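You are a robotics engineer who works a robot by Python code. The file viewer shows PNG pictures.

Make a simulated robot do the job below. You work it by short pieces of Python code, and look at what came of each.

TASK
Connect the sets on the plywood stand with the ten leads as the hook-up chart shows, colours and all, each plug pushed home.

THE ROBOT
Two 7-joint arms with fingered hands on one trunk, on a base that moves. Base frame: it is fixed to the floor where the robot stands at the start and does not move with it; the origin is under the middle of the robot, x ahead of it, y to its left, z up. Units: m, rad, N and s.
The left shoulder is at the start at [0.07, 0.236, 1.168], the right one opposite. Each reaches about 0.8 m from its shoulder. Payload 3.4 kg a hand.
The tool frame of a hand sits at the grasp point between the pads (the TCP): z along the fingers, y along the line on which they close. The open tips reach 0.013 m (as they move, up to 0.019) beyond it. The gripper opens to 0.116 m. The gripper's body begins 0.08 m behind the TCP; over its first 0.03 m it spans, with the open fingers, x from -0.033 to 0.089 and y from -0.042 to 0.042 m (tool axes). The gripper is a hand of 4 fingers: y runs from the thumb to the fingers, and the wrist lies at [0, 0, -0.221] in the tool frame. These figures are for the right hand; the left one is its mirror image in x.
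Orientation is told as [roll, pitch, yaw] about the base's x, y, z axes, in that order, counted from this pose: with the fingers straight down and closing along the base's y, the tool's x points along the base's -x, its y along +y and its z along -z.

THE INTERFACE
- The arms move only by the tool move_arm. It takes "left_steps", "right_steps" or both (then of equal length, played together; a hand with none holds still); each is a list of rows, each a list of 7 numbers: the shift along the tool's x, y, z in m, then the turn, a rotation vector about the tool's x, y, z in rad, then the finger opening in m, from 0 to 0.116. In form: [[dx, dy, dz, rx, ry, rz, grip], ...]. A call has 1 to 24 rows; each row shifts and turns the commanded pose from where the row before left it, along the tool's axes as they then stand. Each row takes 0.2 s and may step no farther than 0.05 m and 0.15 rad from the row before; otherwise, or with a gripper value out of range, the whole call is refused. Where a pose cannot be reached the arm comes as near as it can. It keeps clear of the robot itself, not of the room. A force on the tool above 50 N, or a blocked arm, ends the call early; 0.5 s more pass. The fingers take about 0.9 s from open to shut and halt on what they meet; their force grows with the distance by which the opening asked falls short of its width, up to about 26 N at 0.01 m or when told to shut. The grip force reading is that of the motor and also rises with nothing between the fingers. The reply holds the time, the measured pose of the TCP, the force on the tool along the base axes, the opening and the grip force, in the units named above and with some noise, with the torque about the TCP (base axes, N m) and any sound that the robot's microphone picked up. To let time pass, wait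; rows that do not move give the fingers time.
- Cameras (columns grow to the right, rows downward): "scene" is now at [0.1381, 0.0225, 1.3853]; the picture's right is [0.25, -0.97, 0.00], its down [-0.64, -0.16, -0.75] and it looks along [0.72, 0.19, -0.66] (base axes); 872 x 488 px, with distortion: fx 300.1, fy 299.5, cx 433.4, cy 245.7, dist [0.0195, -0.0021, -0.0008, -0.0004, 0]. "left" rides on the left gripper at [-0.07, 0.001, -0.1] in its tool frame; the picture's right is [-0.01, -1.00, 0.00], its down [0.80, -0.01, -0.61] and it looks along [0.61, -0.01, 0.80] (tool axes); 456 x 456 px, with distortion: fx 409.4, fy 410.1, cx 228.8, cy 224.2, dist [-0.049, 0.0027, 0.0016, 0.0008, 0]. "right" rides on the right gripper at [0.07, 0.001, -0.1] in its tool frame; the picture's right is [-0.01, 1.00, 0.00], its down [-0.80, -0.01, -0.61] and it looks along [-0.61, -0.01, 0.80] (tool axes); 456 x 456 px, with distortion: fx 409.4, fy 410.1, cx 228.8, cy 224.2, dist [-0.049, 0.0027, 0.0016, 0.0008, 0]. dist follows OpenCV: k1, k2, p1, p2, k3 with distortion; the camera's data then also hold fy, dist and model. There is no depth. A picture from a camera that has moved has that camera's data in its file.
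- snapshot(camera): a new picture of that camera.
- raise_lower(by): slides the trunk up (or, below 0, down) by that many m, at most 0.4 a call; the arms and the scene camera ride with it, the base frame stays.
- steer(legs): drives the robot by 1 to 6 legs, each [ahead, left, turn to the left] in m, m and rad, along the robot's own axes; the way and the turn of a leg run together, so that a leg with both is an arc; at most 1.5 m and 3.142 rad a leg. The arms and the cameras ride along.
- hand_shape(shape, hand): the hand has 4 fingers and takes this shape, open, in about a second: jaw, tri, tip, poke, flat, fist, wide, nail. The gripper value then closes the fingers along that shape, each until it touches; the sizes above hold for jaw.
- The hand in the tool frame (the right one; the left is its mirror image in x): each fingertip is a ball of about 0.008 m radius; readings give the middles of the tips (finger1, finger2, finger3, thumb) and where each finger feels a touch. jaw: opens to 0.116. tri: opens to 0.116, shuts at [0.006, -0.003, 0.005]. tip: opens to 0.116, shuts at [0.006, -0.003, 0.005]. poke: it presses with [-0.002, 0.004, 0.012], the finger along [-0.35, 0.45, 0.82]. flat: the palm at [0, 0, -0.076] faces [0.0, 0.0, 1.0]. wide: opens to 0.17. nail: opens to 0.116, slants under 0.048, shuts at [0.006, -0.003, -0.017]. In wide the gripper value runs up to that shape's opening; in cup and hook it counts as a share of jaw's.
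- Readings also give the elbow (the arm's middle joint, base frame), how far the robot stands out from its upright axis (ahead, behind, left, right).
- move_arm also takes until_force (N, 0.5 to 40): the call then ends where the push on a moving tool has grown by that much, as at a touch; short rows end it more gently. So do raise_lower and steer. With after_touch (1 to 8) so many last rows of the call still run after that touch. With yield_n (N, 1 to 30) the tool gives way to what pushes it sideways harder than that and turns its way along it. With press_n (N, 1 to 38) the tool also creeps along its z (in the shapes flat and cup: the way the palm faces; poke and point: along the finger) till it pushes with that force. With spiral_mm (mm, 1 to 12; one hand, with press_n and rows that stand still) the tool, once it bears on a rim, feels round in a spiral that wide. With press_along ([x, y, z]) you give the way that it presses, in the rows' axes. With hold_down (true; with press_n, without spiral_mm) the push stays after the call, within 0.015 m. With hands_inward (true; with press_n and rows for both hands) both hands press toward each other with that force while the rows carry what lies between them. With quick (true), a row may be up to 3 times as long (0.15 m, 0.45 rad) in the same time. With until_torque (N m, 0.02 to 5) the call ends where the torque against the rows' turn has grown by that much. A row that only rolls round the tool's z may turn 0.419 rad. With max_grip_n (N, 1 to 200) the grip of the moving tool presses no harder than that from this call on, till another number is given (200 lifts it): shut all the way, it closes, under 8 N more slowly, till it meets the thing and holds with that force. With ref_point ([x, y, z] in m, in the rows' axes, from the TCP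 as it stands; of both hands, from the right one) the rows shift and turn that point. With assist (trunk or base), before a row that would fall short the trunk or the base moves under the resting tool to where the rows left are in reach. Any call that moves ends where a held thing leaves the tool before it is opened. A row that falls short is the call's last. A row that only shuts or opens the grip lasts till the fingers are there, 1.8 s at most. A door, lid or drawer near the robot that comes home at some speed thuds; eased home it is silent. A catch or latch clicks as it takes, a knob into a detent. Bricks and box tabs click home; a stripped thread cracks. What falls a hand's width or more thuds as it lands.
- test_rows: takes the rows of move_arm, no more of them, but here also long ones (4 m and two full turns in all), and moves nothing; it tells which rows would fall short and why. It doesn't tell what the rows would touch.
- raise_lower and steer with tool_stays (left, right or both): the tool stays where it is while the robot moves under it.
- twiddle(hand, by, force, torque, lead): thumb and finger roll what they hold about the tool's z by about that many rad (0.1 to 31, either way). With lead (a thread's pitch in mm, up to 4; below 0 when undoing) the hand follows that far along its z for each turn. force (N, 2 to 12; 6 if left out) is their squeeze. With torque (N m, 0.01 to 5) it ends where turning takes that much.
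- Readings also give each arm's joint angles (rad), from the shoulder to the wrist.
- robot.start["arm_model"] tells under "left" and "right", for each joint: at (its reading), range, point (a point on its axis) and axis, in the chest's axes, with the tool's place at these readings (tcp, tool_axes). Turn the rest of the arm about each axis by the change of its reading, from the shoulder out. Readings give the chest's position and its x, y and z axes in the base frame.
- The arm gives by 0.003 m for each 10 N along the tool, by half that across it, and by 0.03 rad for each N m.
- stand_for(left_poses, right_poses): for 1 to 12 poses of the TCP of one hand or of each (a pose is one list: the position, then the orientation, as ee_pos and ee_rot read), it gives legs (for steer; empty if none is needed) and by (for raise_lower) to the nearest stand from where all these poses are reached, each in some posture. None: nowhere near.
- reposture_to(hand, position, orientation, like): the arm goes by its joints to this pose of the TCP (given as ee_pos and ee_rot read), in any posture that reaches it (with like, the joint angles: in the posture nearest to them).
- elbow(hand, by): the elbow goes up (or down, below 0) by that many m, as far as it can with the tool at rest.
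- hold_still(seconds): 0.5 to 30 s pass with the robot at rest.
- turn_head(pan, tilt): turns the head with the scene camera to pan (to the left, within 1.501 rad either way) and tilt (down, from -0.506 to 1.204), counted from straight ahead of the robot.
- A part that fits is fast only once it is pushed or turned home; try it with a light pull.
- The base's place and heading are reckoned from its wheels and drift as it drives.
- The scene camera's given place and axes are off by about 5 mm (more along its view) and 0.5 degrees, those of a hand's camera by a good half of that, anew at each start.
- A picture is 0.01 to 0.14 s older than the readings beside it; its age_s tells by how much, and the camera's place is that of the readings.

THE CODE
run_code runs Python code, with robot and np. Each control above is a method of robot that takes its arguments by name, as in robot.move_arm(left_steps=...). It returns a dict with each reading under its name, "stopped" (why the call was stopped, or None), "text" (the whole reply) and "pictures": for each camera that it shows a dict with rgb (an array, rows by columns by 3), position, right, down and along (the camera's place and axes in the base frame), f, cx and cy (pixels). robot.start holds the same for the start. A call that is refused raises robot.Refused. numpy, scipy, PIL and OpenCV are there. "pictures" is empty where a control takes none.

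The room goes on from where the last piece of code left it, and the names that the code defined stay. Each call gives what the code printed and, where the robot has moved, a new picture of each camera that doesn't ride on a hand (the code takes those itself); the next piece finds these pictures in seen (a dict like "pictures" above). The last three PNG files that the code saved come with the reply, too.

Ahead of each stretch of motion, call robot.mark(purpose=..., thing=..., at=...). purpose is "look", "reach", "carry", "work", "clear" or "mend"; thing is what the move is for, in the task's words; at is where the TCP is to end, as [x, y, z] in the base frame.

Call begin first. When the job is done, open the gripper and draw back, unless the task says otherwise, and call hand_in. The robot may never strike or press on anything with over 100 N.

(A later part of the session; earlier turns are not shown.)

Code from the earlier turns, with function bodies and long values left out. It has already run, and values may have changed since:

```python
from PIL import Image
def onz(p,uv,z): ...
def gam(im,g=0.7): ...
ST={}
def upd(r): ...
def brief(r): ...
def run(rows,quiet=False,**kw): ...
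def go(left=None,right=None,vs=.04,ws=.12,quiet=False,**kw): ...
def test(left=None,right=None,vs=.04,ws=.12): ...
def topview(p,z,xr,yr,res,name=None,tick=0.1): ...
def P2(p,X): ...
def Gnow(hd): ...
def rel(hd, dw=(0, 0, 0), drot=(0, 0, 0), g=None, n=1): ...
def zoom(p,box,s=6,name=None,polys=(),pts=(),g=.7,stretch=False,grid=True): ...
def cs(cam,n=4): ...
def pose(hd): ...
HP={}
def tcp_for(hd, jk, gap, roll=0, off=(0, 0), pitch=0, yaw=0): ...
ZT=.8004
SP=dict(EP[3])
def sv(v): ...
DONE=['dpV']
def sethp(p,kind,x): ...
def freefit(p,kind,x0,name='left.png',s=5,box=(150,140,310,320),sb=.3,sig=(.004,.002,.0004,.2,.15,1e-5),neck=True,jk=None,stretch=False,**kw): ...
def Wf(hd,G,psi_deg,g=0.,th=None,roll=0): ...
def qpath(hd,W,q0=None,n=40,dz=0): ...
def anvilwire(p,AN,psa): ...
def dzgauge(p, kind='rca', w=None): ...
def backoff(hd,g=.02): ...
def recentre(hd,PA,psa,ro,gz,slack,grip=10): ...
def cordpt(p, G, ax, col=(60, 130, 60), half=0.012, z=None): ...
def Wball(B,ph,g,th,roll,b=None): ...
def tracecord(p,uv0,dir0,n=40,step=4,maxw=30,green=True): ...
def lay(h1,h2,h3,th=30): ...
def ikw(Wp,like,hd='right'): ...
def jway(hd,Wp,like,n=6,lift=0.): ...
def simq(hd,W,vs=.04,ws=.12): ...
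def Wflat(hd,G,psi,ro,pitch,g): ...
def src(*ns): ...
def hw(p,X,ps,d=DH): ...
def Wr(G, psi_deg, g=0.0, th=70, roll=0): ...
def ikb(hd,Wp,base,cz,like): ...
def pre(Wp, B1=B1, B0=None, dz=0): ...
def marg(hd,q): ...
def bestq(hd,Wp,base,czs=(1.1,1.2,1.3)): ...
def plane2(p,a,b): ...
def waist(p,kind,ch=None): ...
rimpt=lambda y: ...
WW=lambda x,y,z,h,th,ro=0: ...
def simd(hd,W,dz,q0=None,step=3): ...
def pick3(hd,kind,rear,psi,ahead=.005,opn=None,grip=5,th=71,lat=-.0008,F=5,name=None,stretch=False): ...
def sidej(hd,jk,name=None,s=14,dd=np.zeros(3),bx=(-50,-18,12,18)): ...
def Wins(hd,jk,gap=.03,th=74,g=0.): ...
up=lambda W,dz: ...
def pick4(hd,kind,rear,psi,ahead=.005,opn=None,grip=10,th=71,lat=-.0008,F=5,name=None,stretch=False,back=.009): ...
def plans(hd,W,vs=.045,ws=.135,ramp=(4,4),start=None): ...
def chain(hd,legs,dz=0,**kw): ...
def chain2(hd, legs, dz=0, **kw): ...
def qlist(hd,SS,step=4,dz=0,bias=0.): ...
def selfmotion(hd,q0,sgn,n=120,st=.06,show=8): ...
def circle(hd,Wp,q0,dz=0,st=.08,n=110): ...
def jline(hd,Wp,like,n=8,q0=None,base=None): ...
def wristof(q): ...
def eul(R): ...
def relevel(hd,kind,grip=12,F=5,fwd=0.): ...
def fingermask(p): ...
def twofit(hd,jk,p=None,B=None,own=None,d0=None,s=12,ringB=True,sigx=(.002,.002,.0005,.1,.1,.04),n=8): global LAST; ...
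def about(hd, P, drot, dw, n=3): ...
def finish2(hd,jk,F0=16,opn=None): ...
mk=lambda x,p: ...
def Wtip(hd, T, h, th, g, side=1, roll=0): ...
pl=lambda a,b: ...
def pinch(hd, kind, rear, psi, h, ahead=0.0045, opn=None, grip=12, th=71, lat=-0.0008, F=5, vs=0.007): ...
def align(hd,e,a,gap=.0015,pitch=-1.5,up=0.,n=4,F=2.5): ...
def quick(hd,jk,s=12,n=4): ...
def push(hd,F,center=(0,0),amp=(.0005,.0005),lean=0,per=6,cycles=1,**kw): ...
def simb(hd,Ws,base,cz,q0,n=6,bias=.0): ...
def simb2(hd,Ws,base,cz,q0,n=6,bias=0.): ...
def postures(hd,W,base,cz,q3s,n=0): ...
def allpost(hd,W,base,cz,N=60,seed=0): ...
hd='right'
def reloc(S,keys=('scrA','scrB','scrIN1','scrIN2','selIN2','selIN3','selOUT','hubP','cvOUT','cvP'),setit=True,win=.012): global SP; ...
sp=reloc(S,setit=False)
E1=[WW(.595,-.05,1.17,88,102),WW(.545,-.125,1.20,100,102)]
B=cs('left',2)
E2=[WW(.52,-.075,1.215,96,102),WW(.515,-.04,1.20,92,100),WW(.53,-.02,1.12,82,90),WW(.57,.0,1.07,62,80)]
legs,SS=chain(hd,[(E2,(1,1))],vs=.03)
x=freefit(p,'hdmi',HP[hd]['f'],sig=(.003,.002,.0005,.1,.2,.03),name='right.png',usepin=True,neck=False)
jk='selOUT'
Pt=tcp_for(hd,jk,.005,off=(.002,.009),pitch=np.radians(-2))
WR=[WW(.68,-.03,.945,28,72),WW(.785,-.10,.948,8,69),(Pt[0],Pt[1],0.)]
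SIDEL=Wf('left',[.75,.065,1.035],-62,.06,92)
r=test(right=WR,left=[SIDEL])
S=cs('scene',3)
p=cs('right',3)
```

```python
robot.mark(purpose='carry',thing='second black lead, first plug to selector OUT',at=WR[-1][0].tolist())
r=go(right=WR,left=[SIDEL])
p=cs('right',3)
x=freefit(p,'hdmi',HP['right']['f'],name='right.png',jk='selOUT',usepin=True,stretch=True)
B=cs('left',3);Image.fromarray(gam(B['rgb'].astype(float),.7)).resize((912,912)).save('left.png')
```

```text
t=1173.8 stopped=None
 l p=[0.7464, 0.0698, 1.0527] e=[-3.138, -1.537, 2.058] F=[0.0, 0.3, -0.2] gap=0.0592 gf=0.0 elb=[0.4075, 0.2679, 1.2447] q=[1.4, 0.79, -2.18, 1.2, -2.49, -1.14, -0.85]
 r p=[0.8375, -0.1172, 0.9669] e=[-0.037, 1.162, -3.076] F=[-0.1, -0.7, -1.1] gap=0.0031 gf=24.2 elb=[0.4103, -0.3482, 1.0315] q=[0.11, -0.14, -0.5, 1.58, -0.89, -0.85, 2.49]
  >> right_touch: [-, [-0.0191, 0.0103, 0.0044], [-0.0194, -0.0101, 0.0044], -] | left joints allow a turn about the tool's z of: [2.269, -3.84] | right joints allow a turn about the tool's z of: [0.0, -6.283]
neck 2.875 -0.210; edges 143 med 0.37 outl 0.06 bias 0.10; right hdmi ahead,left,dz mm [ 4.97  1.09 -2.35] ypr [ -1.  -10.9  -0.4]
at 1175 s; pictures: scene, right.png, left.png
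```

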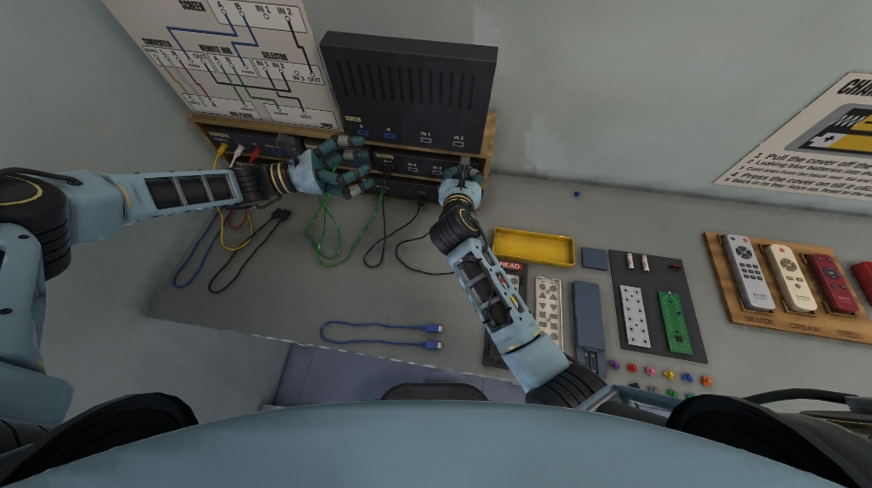

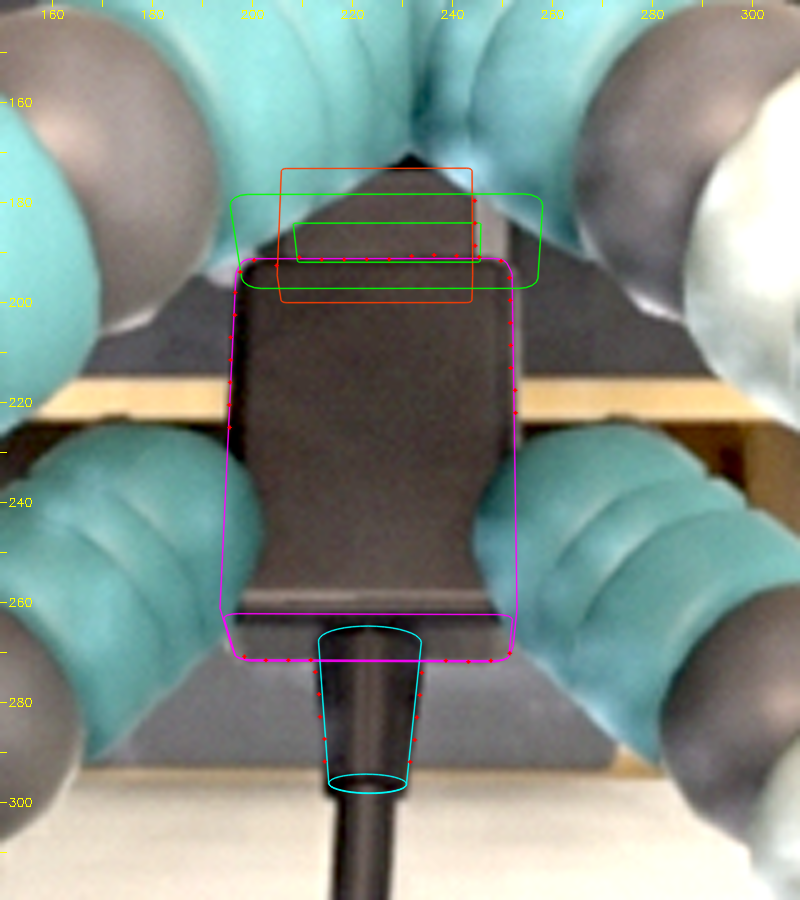

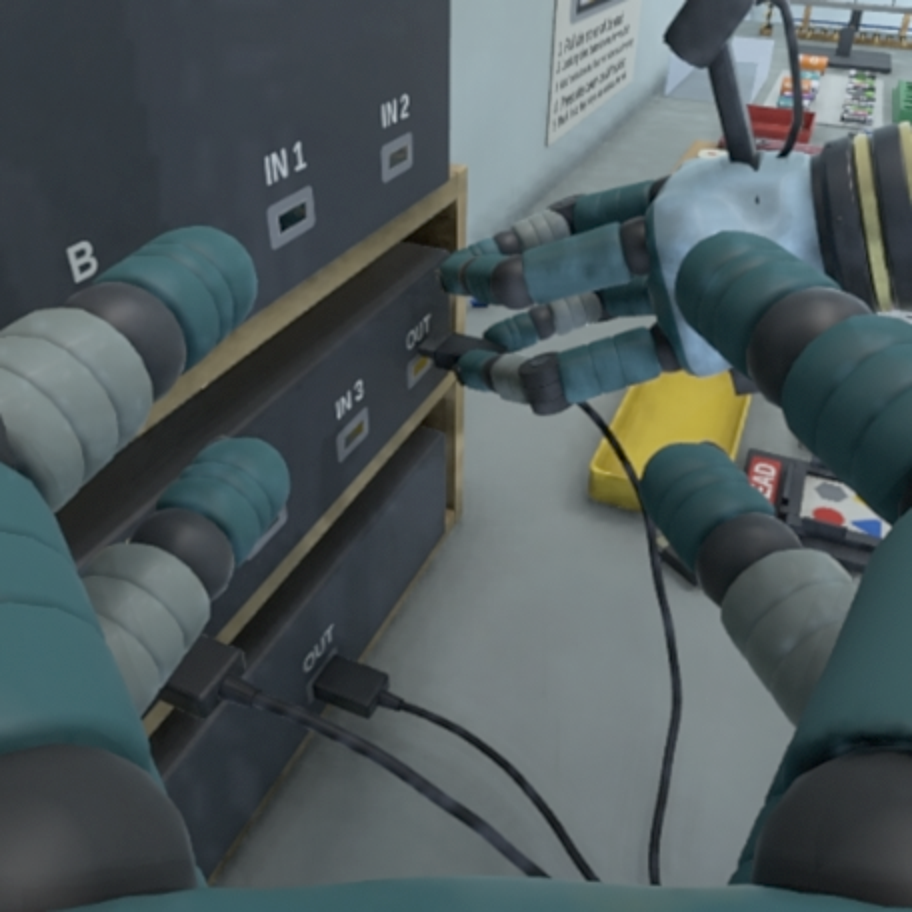

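```python
hd='right';jk='selOUT'
sethp(p,'hdmi',x)
B=cs('left',8)
e,a,dl=twofit(hd,jk,p,B,d0=(-.001,-.002,0),sigx=(.002,.002,.0005,.1,.1,.005))
```

```text
edges 175 med 0.30 outl 0.10 bias 0.13; nB 44 ringB [0.8374 0.9176] ring own None 
 in hand [ 4.75  1.12 -2.41] [-0.7 -8.9 -0.4] delta [ 0.53 -1.59 -0.71] 
 TIP-JACK (in,left,up) [-2.2  -1.04 10.06] ypr [ 0.4 -3.7  0.3]
at 1175 s; pictures: left.png, right.png
```

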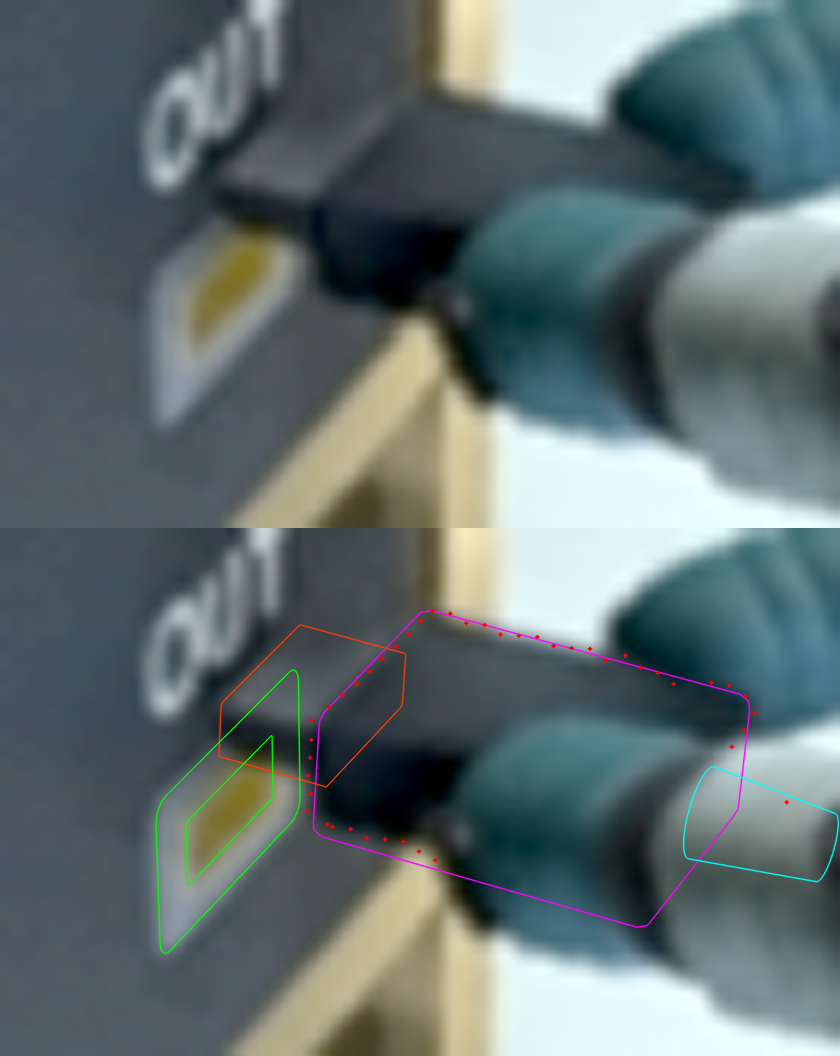

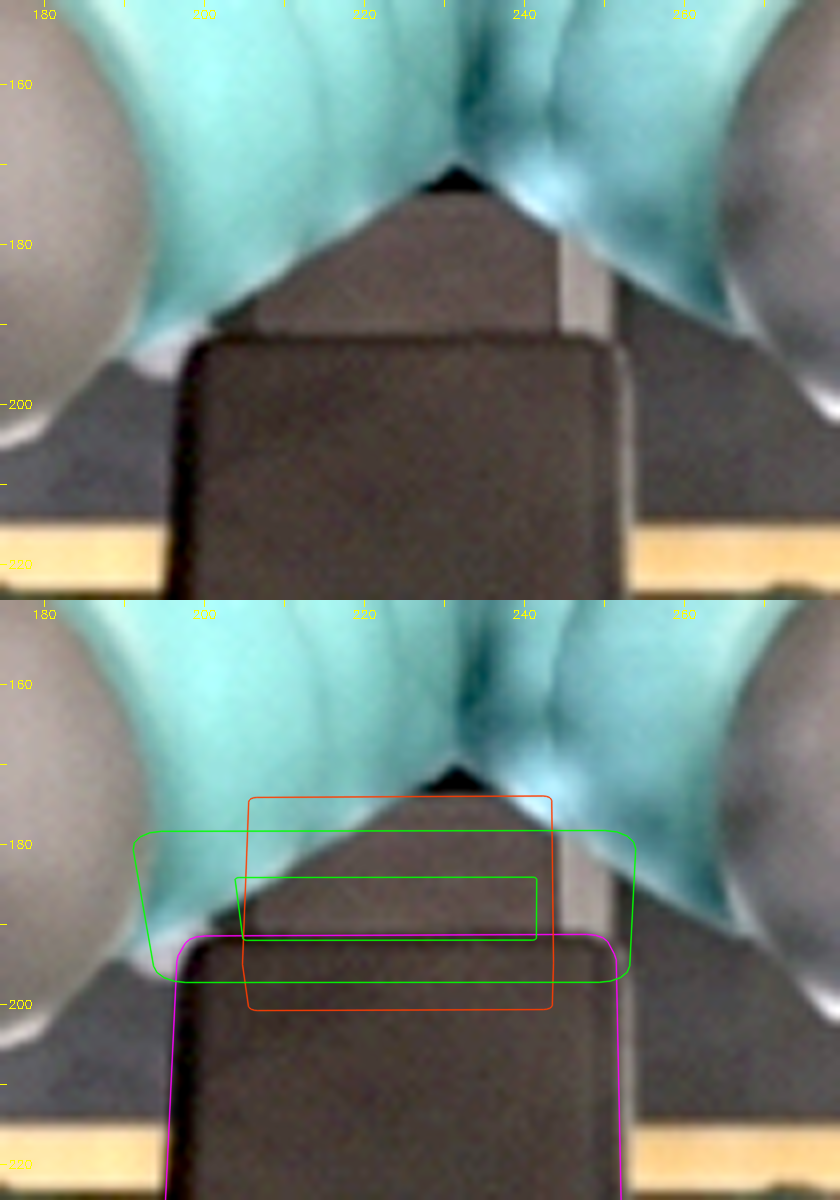

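```python
e,a,dl=twofit(hd,jk,p,B,own=(-6,np.nan),d0=dl,sigx=(.002,.002,.0005,.1,.1,.005))
robot.mark(purpose='work',thing='second black lead, first plug into selector OUT',at=tcp_for(hd,jk,-.0085)[0].tolist())
r=align(hd,e,a,gap=.0018,up=-.0003)
e,a,dl=twofit(hd,jk,own=(-6,np.nan),d0=dl,sigx=(.002,.002,.0005,.1,.1,.005))
```

```text
edges 171 med 0.32 outl 0.10 bias 0.11; nB 39 ringB [0.8374 0.9176] ring own [-6. nan] 
 in hand [ 4.75  1.13 -2.51] [-0.8 -9.5 -0.4] delta [ 0.91 -2.32 -1.23] 
 TIP-JACK (in,left,up) [-1.84 -1.77  9.73] ypr [ 0.4 -4.2  0.3]
1176.2 [0.2, -0.2, -0.1] []
edges 152 med 0.32 outl 0.09 bias 0.51; nB 27 ringB [0.6821 0.7172] ring own [-6. nan] 
 in hand [ 4.51  1.11 -2.44] [-1.1 -7.2 -0.5] delta [ 0.4  -2.22 -0.53] 
 TIP-JACK (in,left,up) [-3.73  0.84 -2.53] ypr [-0.1  0.8 -0.4]
at 1176 s; pictures: scene, left.png, right.png
```

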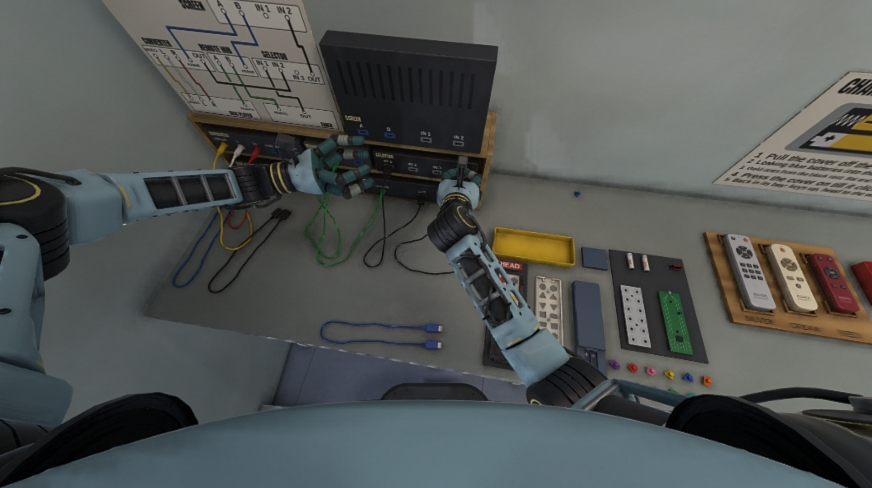

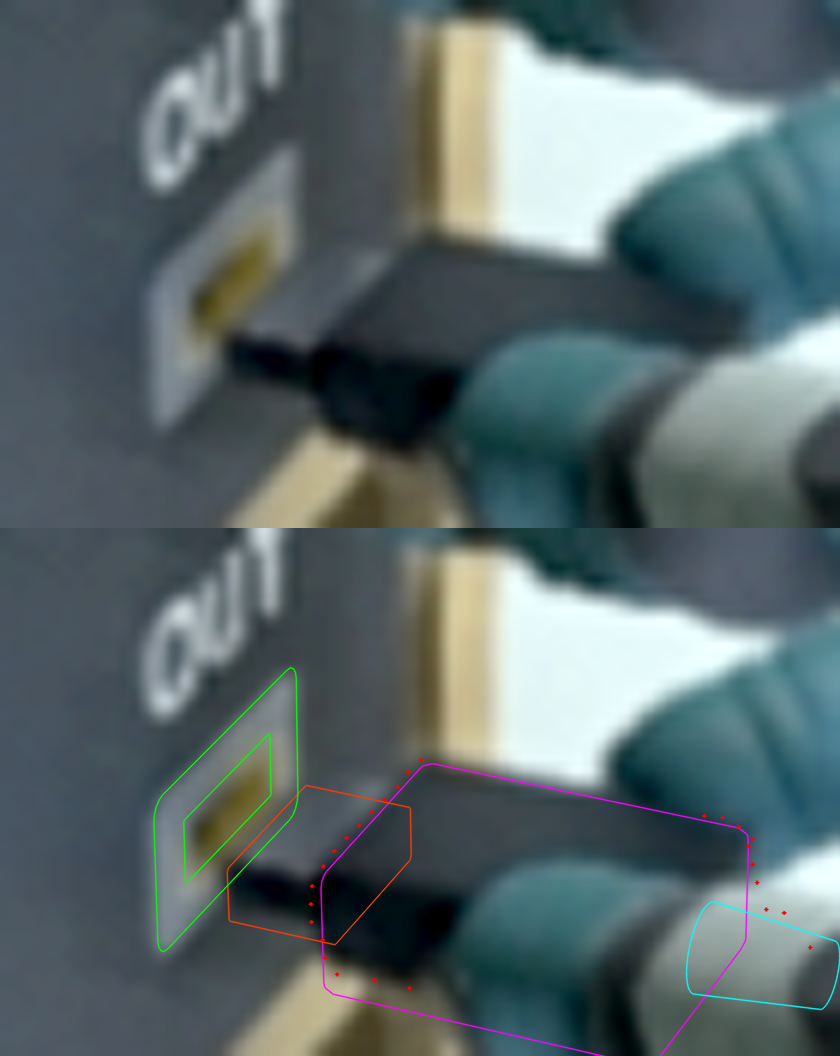

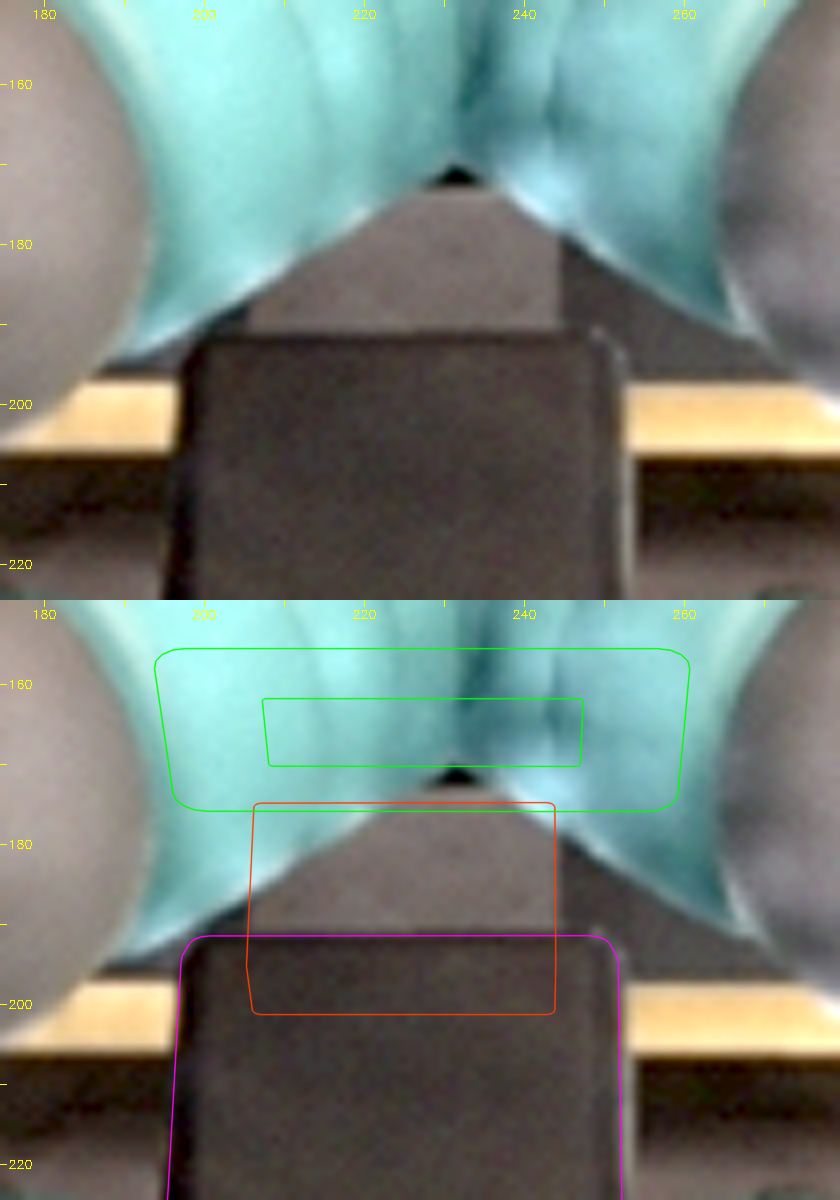

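```python
r=run({hd:rel(hd,sv([.0022,-.0005,.0011]),n=2)+rel(hd,sv([.0012,0,0]),n=1)},until_force=2.5,quiet=True);print(r['t'],r[hd+'_wrist_force'])
r=push(hd,3.5,amp=(.0008,.0008),per=8)
p,B=quick(hd,jk)
```

```text
1177.3 [-0.6, -0.2, 0.0]
1179.5 F [-2.9  0.3  0.2] dG [ 1.2 -0.3  0.8] None [None, [-0.0192, 0.0101, 0.004], [-0.0185, -0.0106, 0.0037], None] []
at 1179 s; pictures: scene, a.png
```

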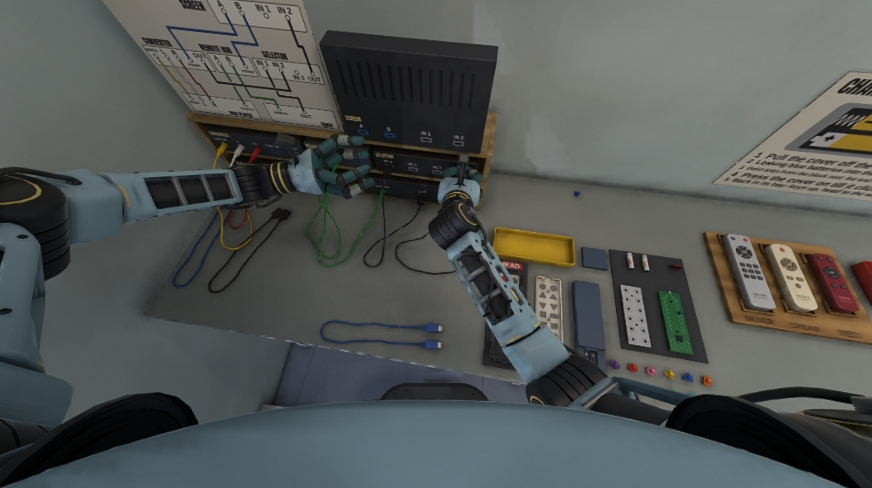

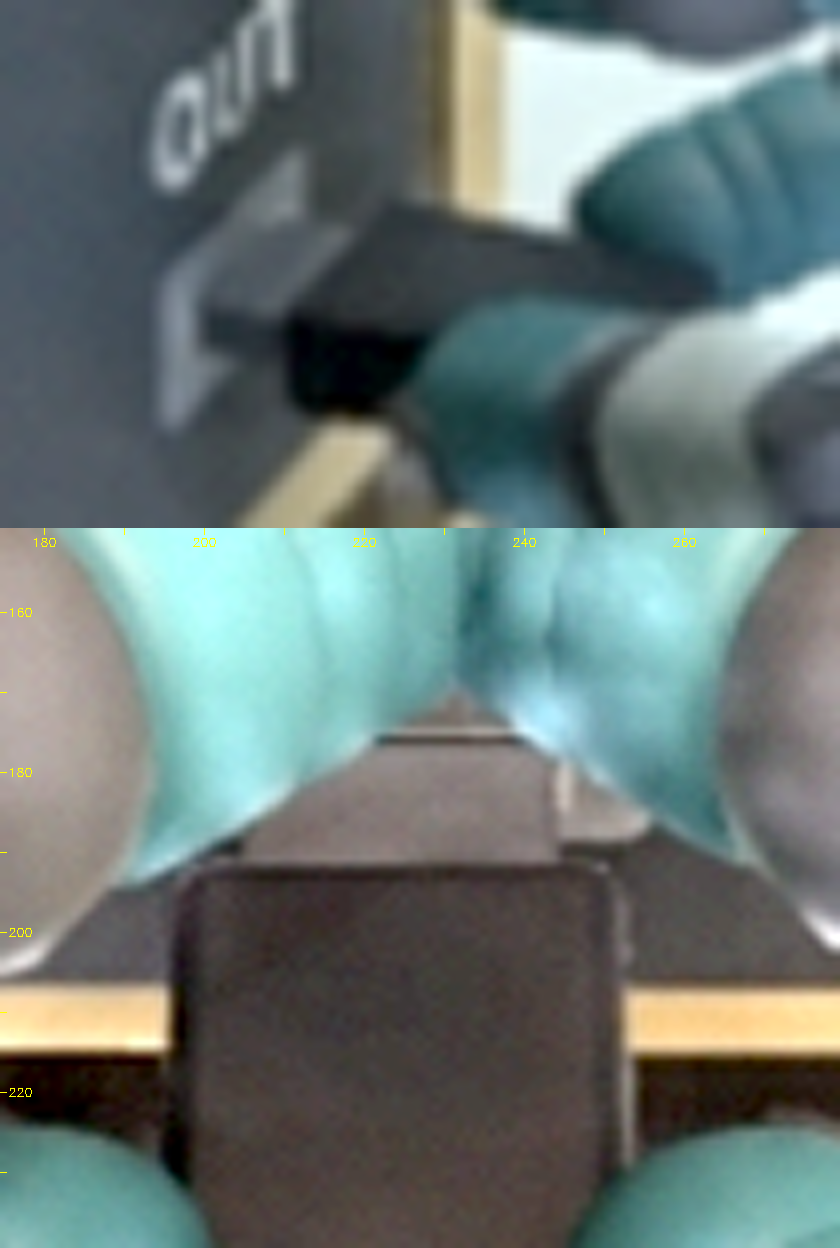

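```python
r=push(hd,8,center=(0,-.001))
p,B=quick(hd,jk)
```

```text
1181.0 F [-8.   0.9  1.5] dG [ 3.1  0.5 -1.1] None [None, [-0.0181, 0.0098, 0.0039], [-0.0195, -0.01, 0.0043], None] []
at 1181 s; pictures: scene, a.png
```

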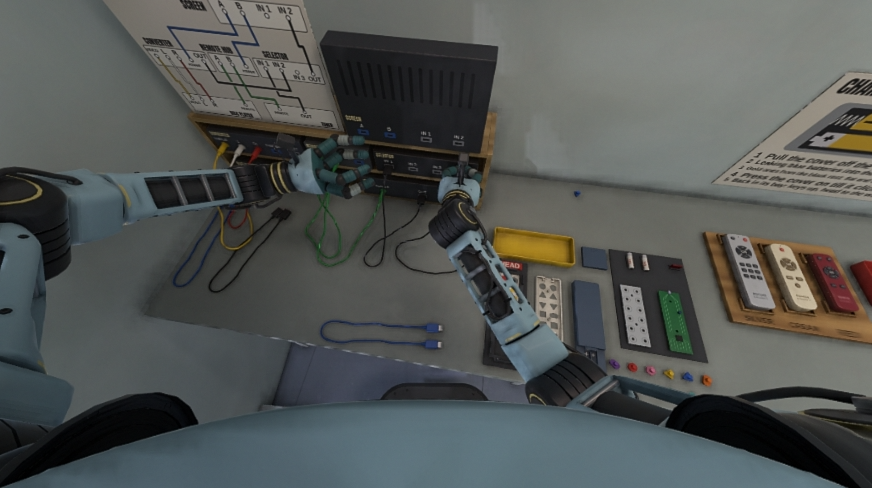

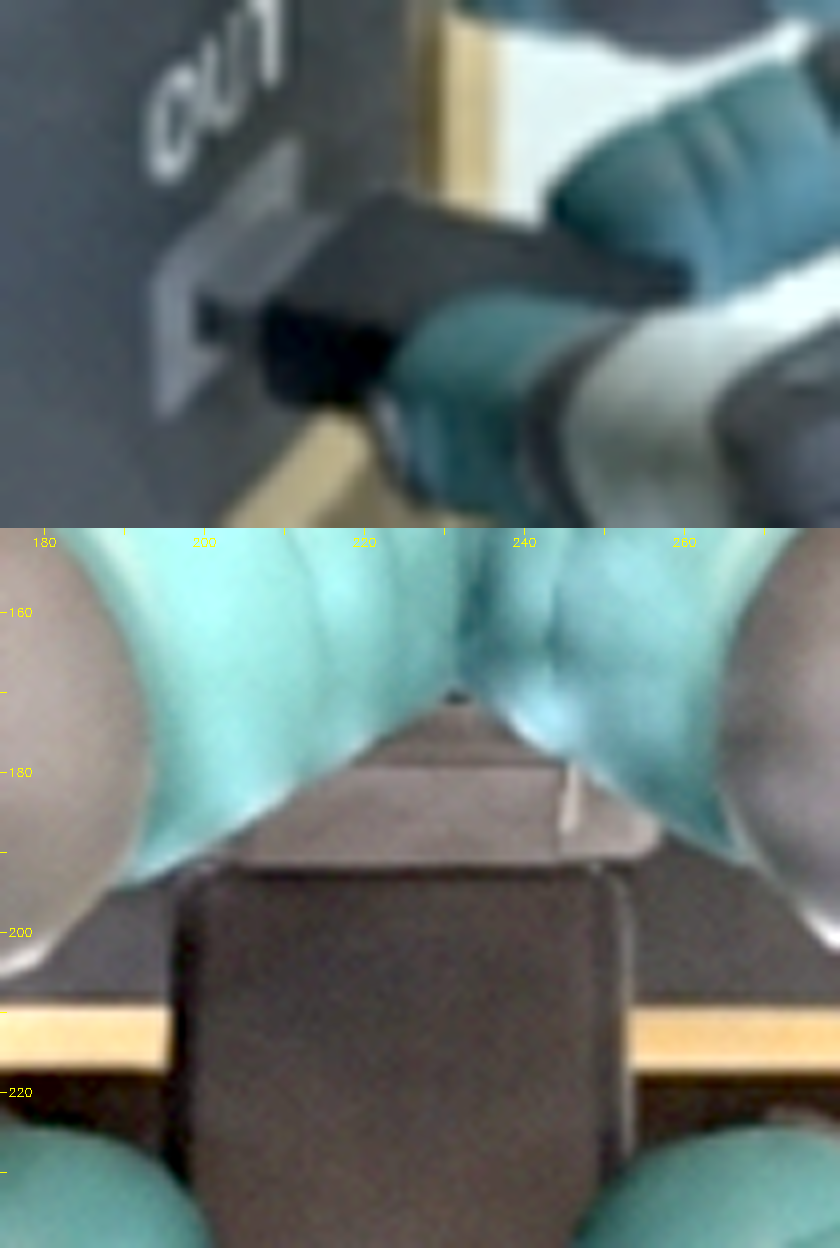

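```python
r=push(hd,11,lean=10)
if not r.get('heard'): r=push(hd,17,lean=6,max_grip_n=200)
p,B=quick(hd,jk)
```

```text
1182.8 F [-9.9  0.8 -0.1] dG [1.4 0.8 1.4] None [None, [-0.0198, 0.0103, 0.0036], [-0.0192, -0.0106, 0.0037], None] []
1184.4 F [-15.3   0.5   0.5] dG [ 6.3  0.8 -0. ] snap [None, [-0.0189, 0.0098, 0.004], [-0.0197, -0.0102, 0.0044], None] []
at 1184 s; pictures: scene, a.png
```

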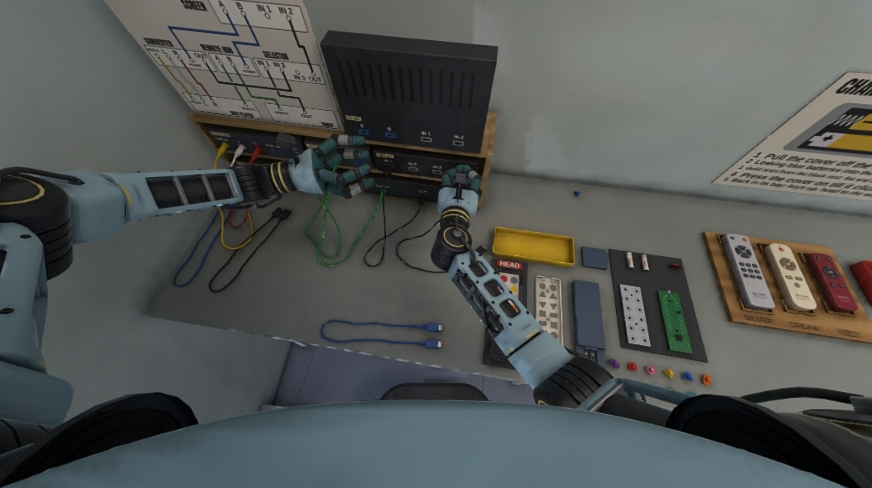

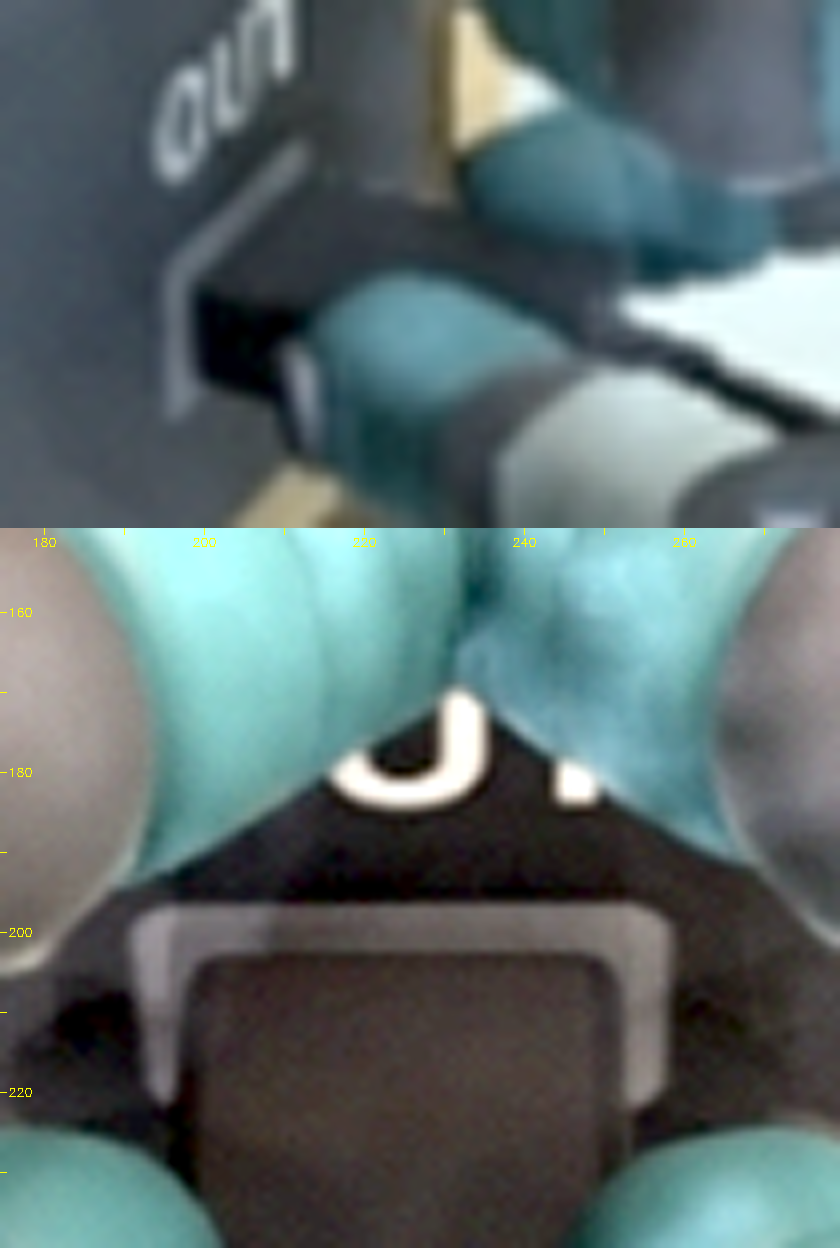

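```python
p=finish2(hd,jk,17);DONE.append(jk);HP.pop(hd)
B=cs('left',4);Image.fromarray(gam(B['rgb'].astype(float),.7)).resize((912,912)).save('left.png')
S=cs('scene',3);topview(S,ZT,(.45,.9),(-.35,.15),.0005,'a.png');brief(ST)
```

```text
pull (in,left,up) N [ 0.3  0.8 -0.2] None
pull (in,left,up) N [ 3.5  0.5 -0.4] None
None 1187.3
t=1187.3 stopped=None
 l p=[0.7477, 0.07, 1.0513] e=[-3.107, -1.537, 2.03] F=[0.2, 0.6, 0.4] gap=0.0592 gf=0.1 elb=[0.4105, 0.2692, 1.2453] q=[1.4, 0.79, -2.18, 1.2, -2.49, -1.14, -0.85]
 r p=[0.8393, -0.1153, 0.9581] e=[-0.021, 1.392, -3.069] F=[0.4, 0.1, 0.5] gap=0.0273 gf=0.1 elb=[0.4194, -0.3651, 1.0308] q=[0.13, -0.08, -0.58, 1.41, -1.32, -0.75, 2.97]
  >> left_mean force: [-0.11, 0.02, 0.19] | right_mean force: [1.73, 0.68, -0.43] | right joints allow a turn about the tool's z of: [0.0, -6.283]
at 1187 s; pictures: scene, right.png, left.png, a.png
```

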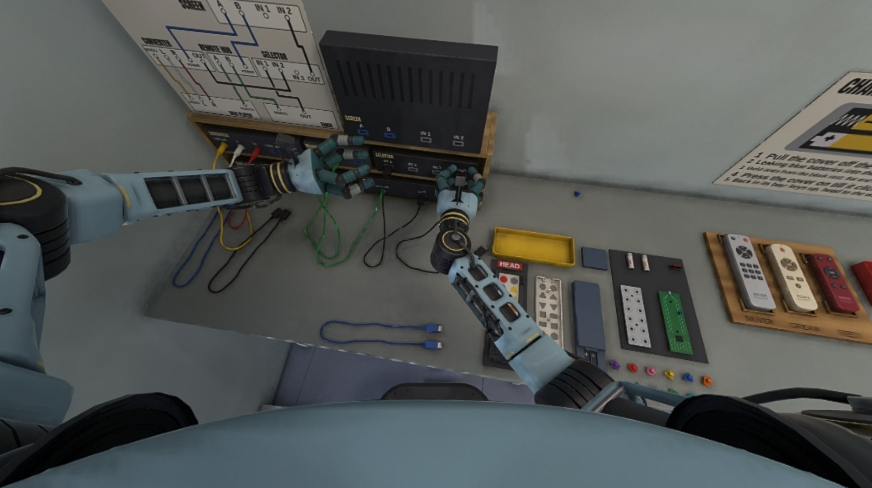

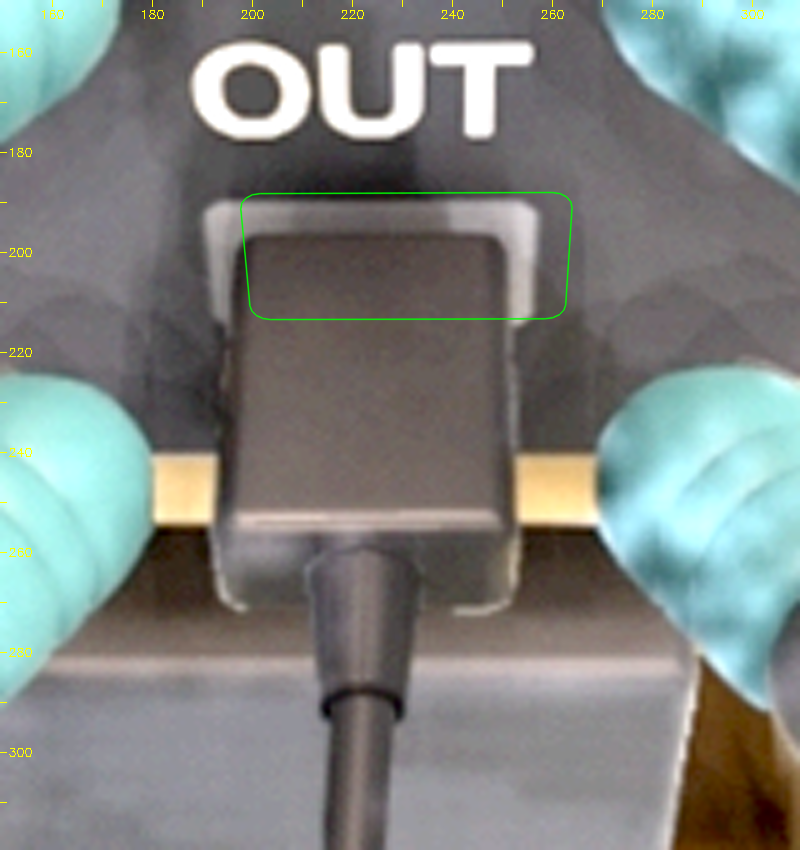

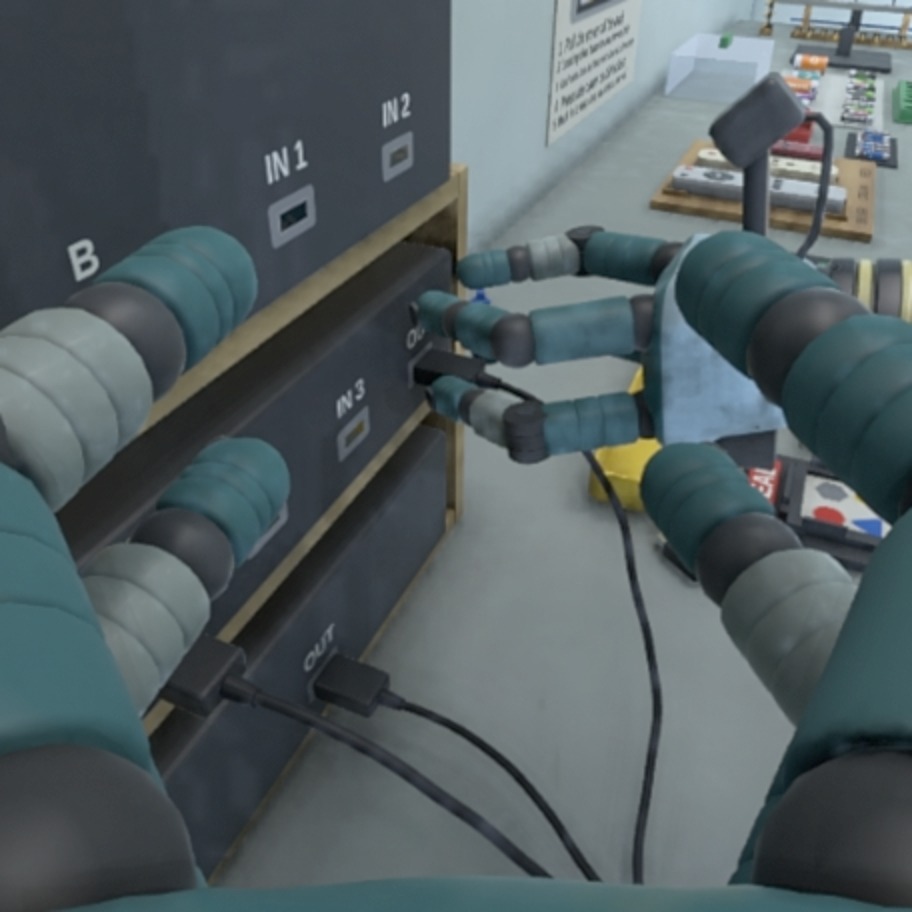

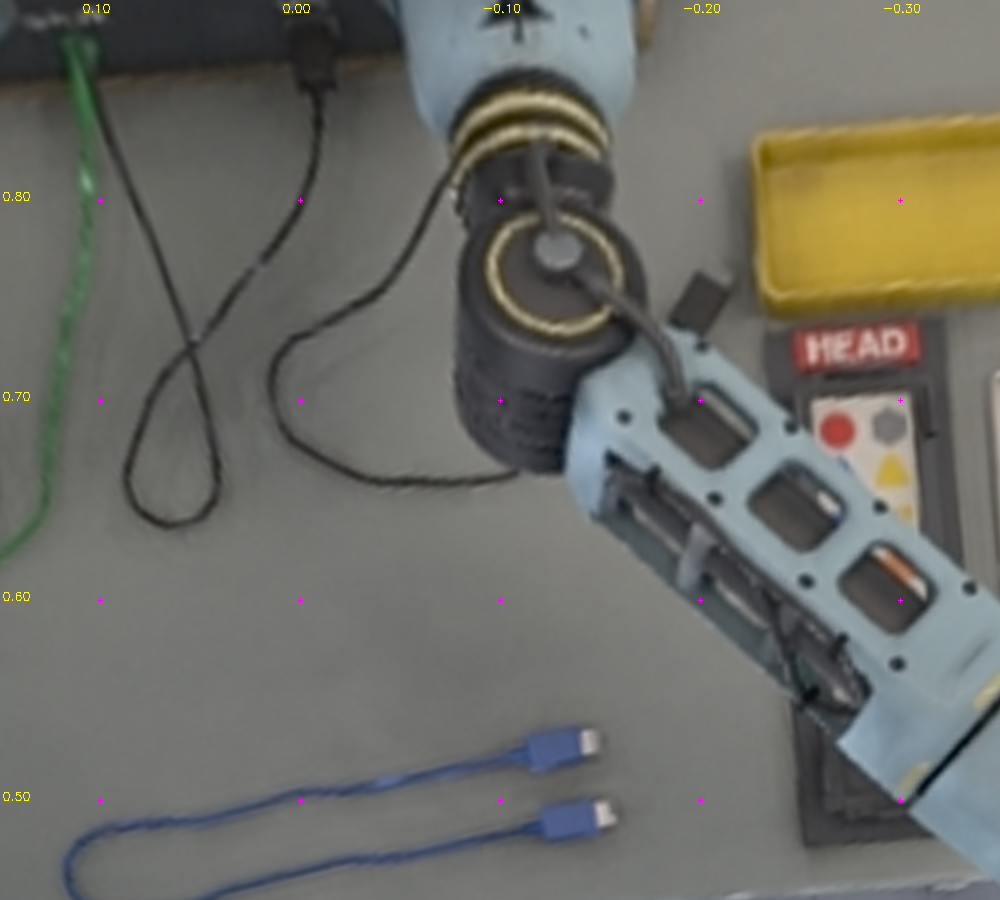

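```python
zoom(B,(300,240,400,320),10,'a.png',stretch=True)
c=P2(S,np.array([.745,-.2,.81]))[0];zoom(S,(c[0]-30,c[1]-25,c[0]+30,c[1]+25),14,'s.png',stretch=True)
o,R=pose('right')
SIDE4=Wf('right',[.812,-.265,1.05],78,.05,95)
WR=[(o+sv([-.025,0,.006]),R,.03),Wf('right',[.775,-.15,1.0],20,.04,80),Wf('right',[.78,-.235,1.04],55,.05,88),SIDE4]
qpath('right',WR);test(right=WR)
HB=Wf('left',[.705,-.17,.855],-32,.03,72)
WL=[Wf('left',[.72,.0,.99],-55,.05,85),Wf('left',[.69,-.12,.90],-40,.035,76),HB]
qpath('left',WL);test(left=WL)
WL2=WL+[Wf('left',[.738,-.192,.81],-32,.03,71),Wf('left',[.73,-.17,.90],-25,.0,78),Wf('left',[.78,-.11,1.02],0,0,75),Wins('left','scrIN2',.035,68),Wins('left','scrIN2',.022,84)]
qpath('left',WL2);test(left=WL2)
```

```text
[ 0.84 -0.12  0.96] [ 0.14 -0.09 -0.58  1.38 -1.33 -0.75  2.99] 0.0001 [ 0.42 -0.36  1.03]
[ 0.77 -0.16  1.03] [-0.13  0.29 -0.55  2.04 -0.75 -0.58  2.49] 0.0001 [ 0.38 -0.48  1.03]
[ 0.78 -0.23  1.06] [-0.14  0.87 -0.38  2.05 -0.33  0.02  2.62] 0.0001 [ 0.42 -0.61  1.11]
[ 0.8  -0.27  1.07] [ 0.21  0.95 -0.51  1.55 -0.31  0.83  2.78] 0.0001 [ 0.48 -0.61  1.13]
[ 0.81 -0.27  1.07] [ 0.29  0.92 -0.54  1.45 -0.33  0.94  2.8 ] 0.0000 [ 0.49 -0.6   1.13]
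13 rows: every row is in reach
right fingertips at the last pose, as now bent (base frame): [[0.831, -0.272, 1.089], [0.833, -0.269, 1.051], [0.79, -0.261, 1.051], [0.79, -0.264, 1.089]]
[0.75 0.07 1.05] [ 1.39  0.77 -2.18  1.18 -2.49 -1.15 -0.84] 0.0001 [0.41 0.26 1.24]
[ 0.71 -0.04  0.98] [ 1.17  0.86 -1.99  1.68 -2.18 -0.53 -1.42] 0.0000 [0.38 0.27 1.21]
[ 0.7  -0.16  0.89] [ 0.57  0.51 -1.52  1.59 -1.06 -0.39 -2.87] 0.0000 [0.36 0.18 1.08]
[ 0.71 -0.17  0.87] [ 0.56  0.43 -1.53  1.52 -1.   -0.44 -2.92] 0.0000 [0.37 0.16 1.08]
9 rows: left hand would fall short: row 5, 6, 7, 8, 9 (row 5: the arm would meet the other arm; short by 0.01 m and 0.017 rad; the last pose is in reach with the trunk moved by 0.05 m; with assist the robot looks for a place from which the rows are in reach)
left fingertips at the last pose, as now bent (base frame): [[0.734, -0.142, 0.892], [0.724, -0.136, 0.856], [0.683, -0.2, 0.857], [0.694, -0.207, 0.892]]
[0.75 0.07 1.05] [ 1.39  0.77 -2.18  1.18 -2.49 -1.15 -0.84] 0.0001 [0.41 0.26 1.24]
[ 0.71 -0.04  0.98] [ 1.18  0.86 -2.    1.68 -2.19 -0.54 -1.41] 0.0000 [0.38 0.27 1.21]
[ 0.7  -0.16  0.89] [ 0.56  0.52 -1.51  1.61 -1.07 -0.38 -2.87] 0.0000 [0.36 0.19 1.08]
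[ 0.73 -0.18  0.89] [ 0.48  0.34 -1.4   1.45 -1.1  -0.46 -2.93] 0.0000 [0.36 0.14 1.06]
[ 0.77 -0.12  1.03] [ 1.07  0.39 -1.77  1.84 -0.37 -1.22 -3.  ] 0.0000 [0.46 0.18 1.17]
[ 0.84 -0.1   1.05] [ 1.25  0.21 -1.86  1.56 -0.27 -1.25 -2.83] 0.0000 [0.5  0.14 1.2 ]
[ 0.84 -0.1   1.05] [ 1.23  0.19 -1.88  1.53 -0.35 -1.27 -2.79] 0.0000 [0.5  0.13 1.2 ]
21 rows: left hand would fall short: row 5, 6, 7, 8, 9, 10 (row 5: the arm would meet the other arm; short by 0.007 m and 0.017 rad; another posture of the arm reaches the last pose; with assist the robot looks for a place from which the rows are in reach)
left fingertips at the last pose, as now bent (base frame): [[0.843, -0.061, 1.074], [0.839, -0.061, 1.036], [0.844, -0.137, 1.036], [0.849, -0.137, 1.074]]
at 1187 s; pictures: scene, a.png, s.png
```

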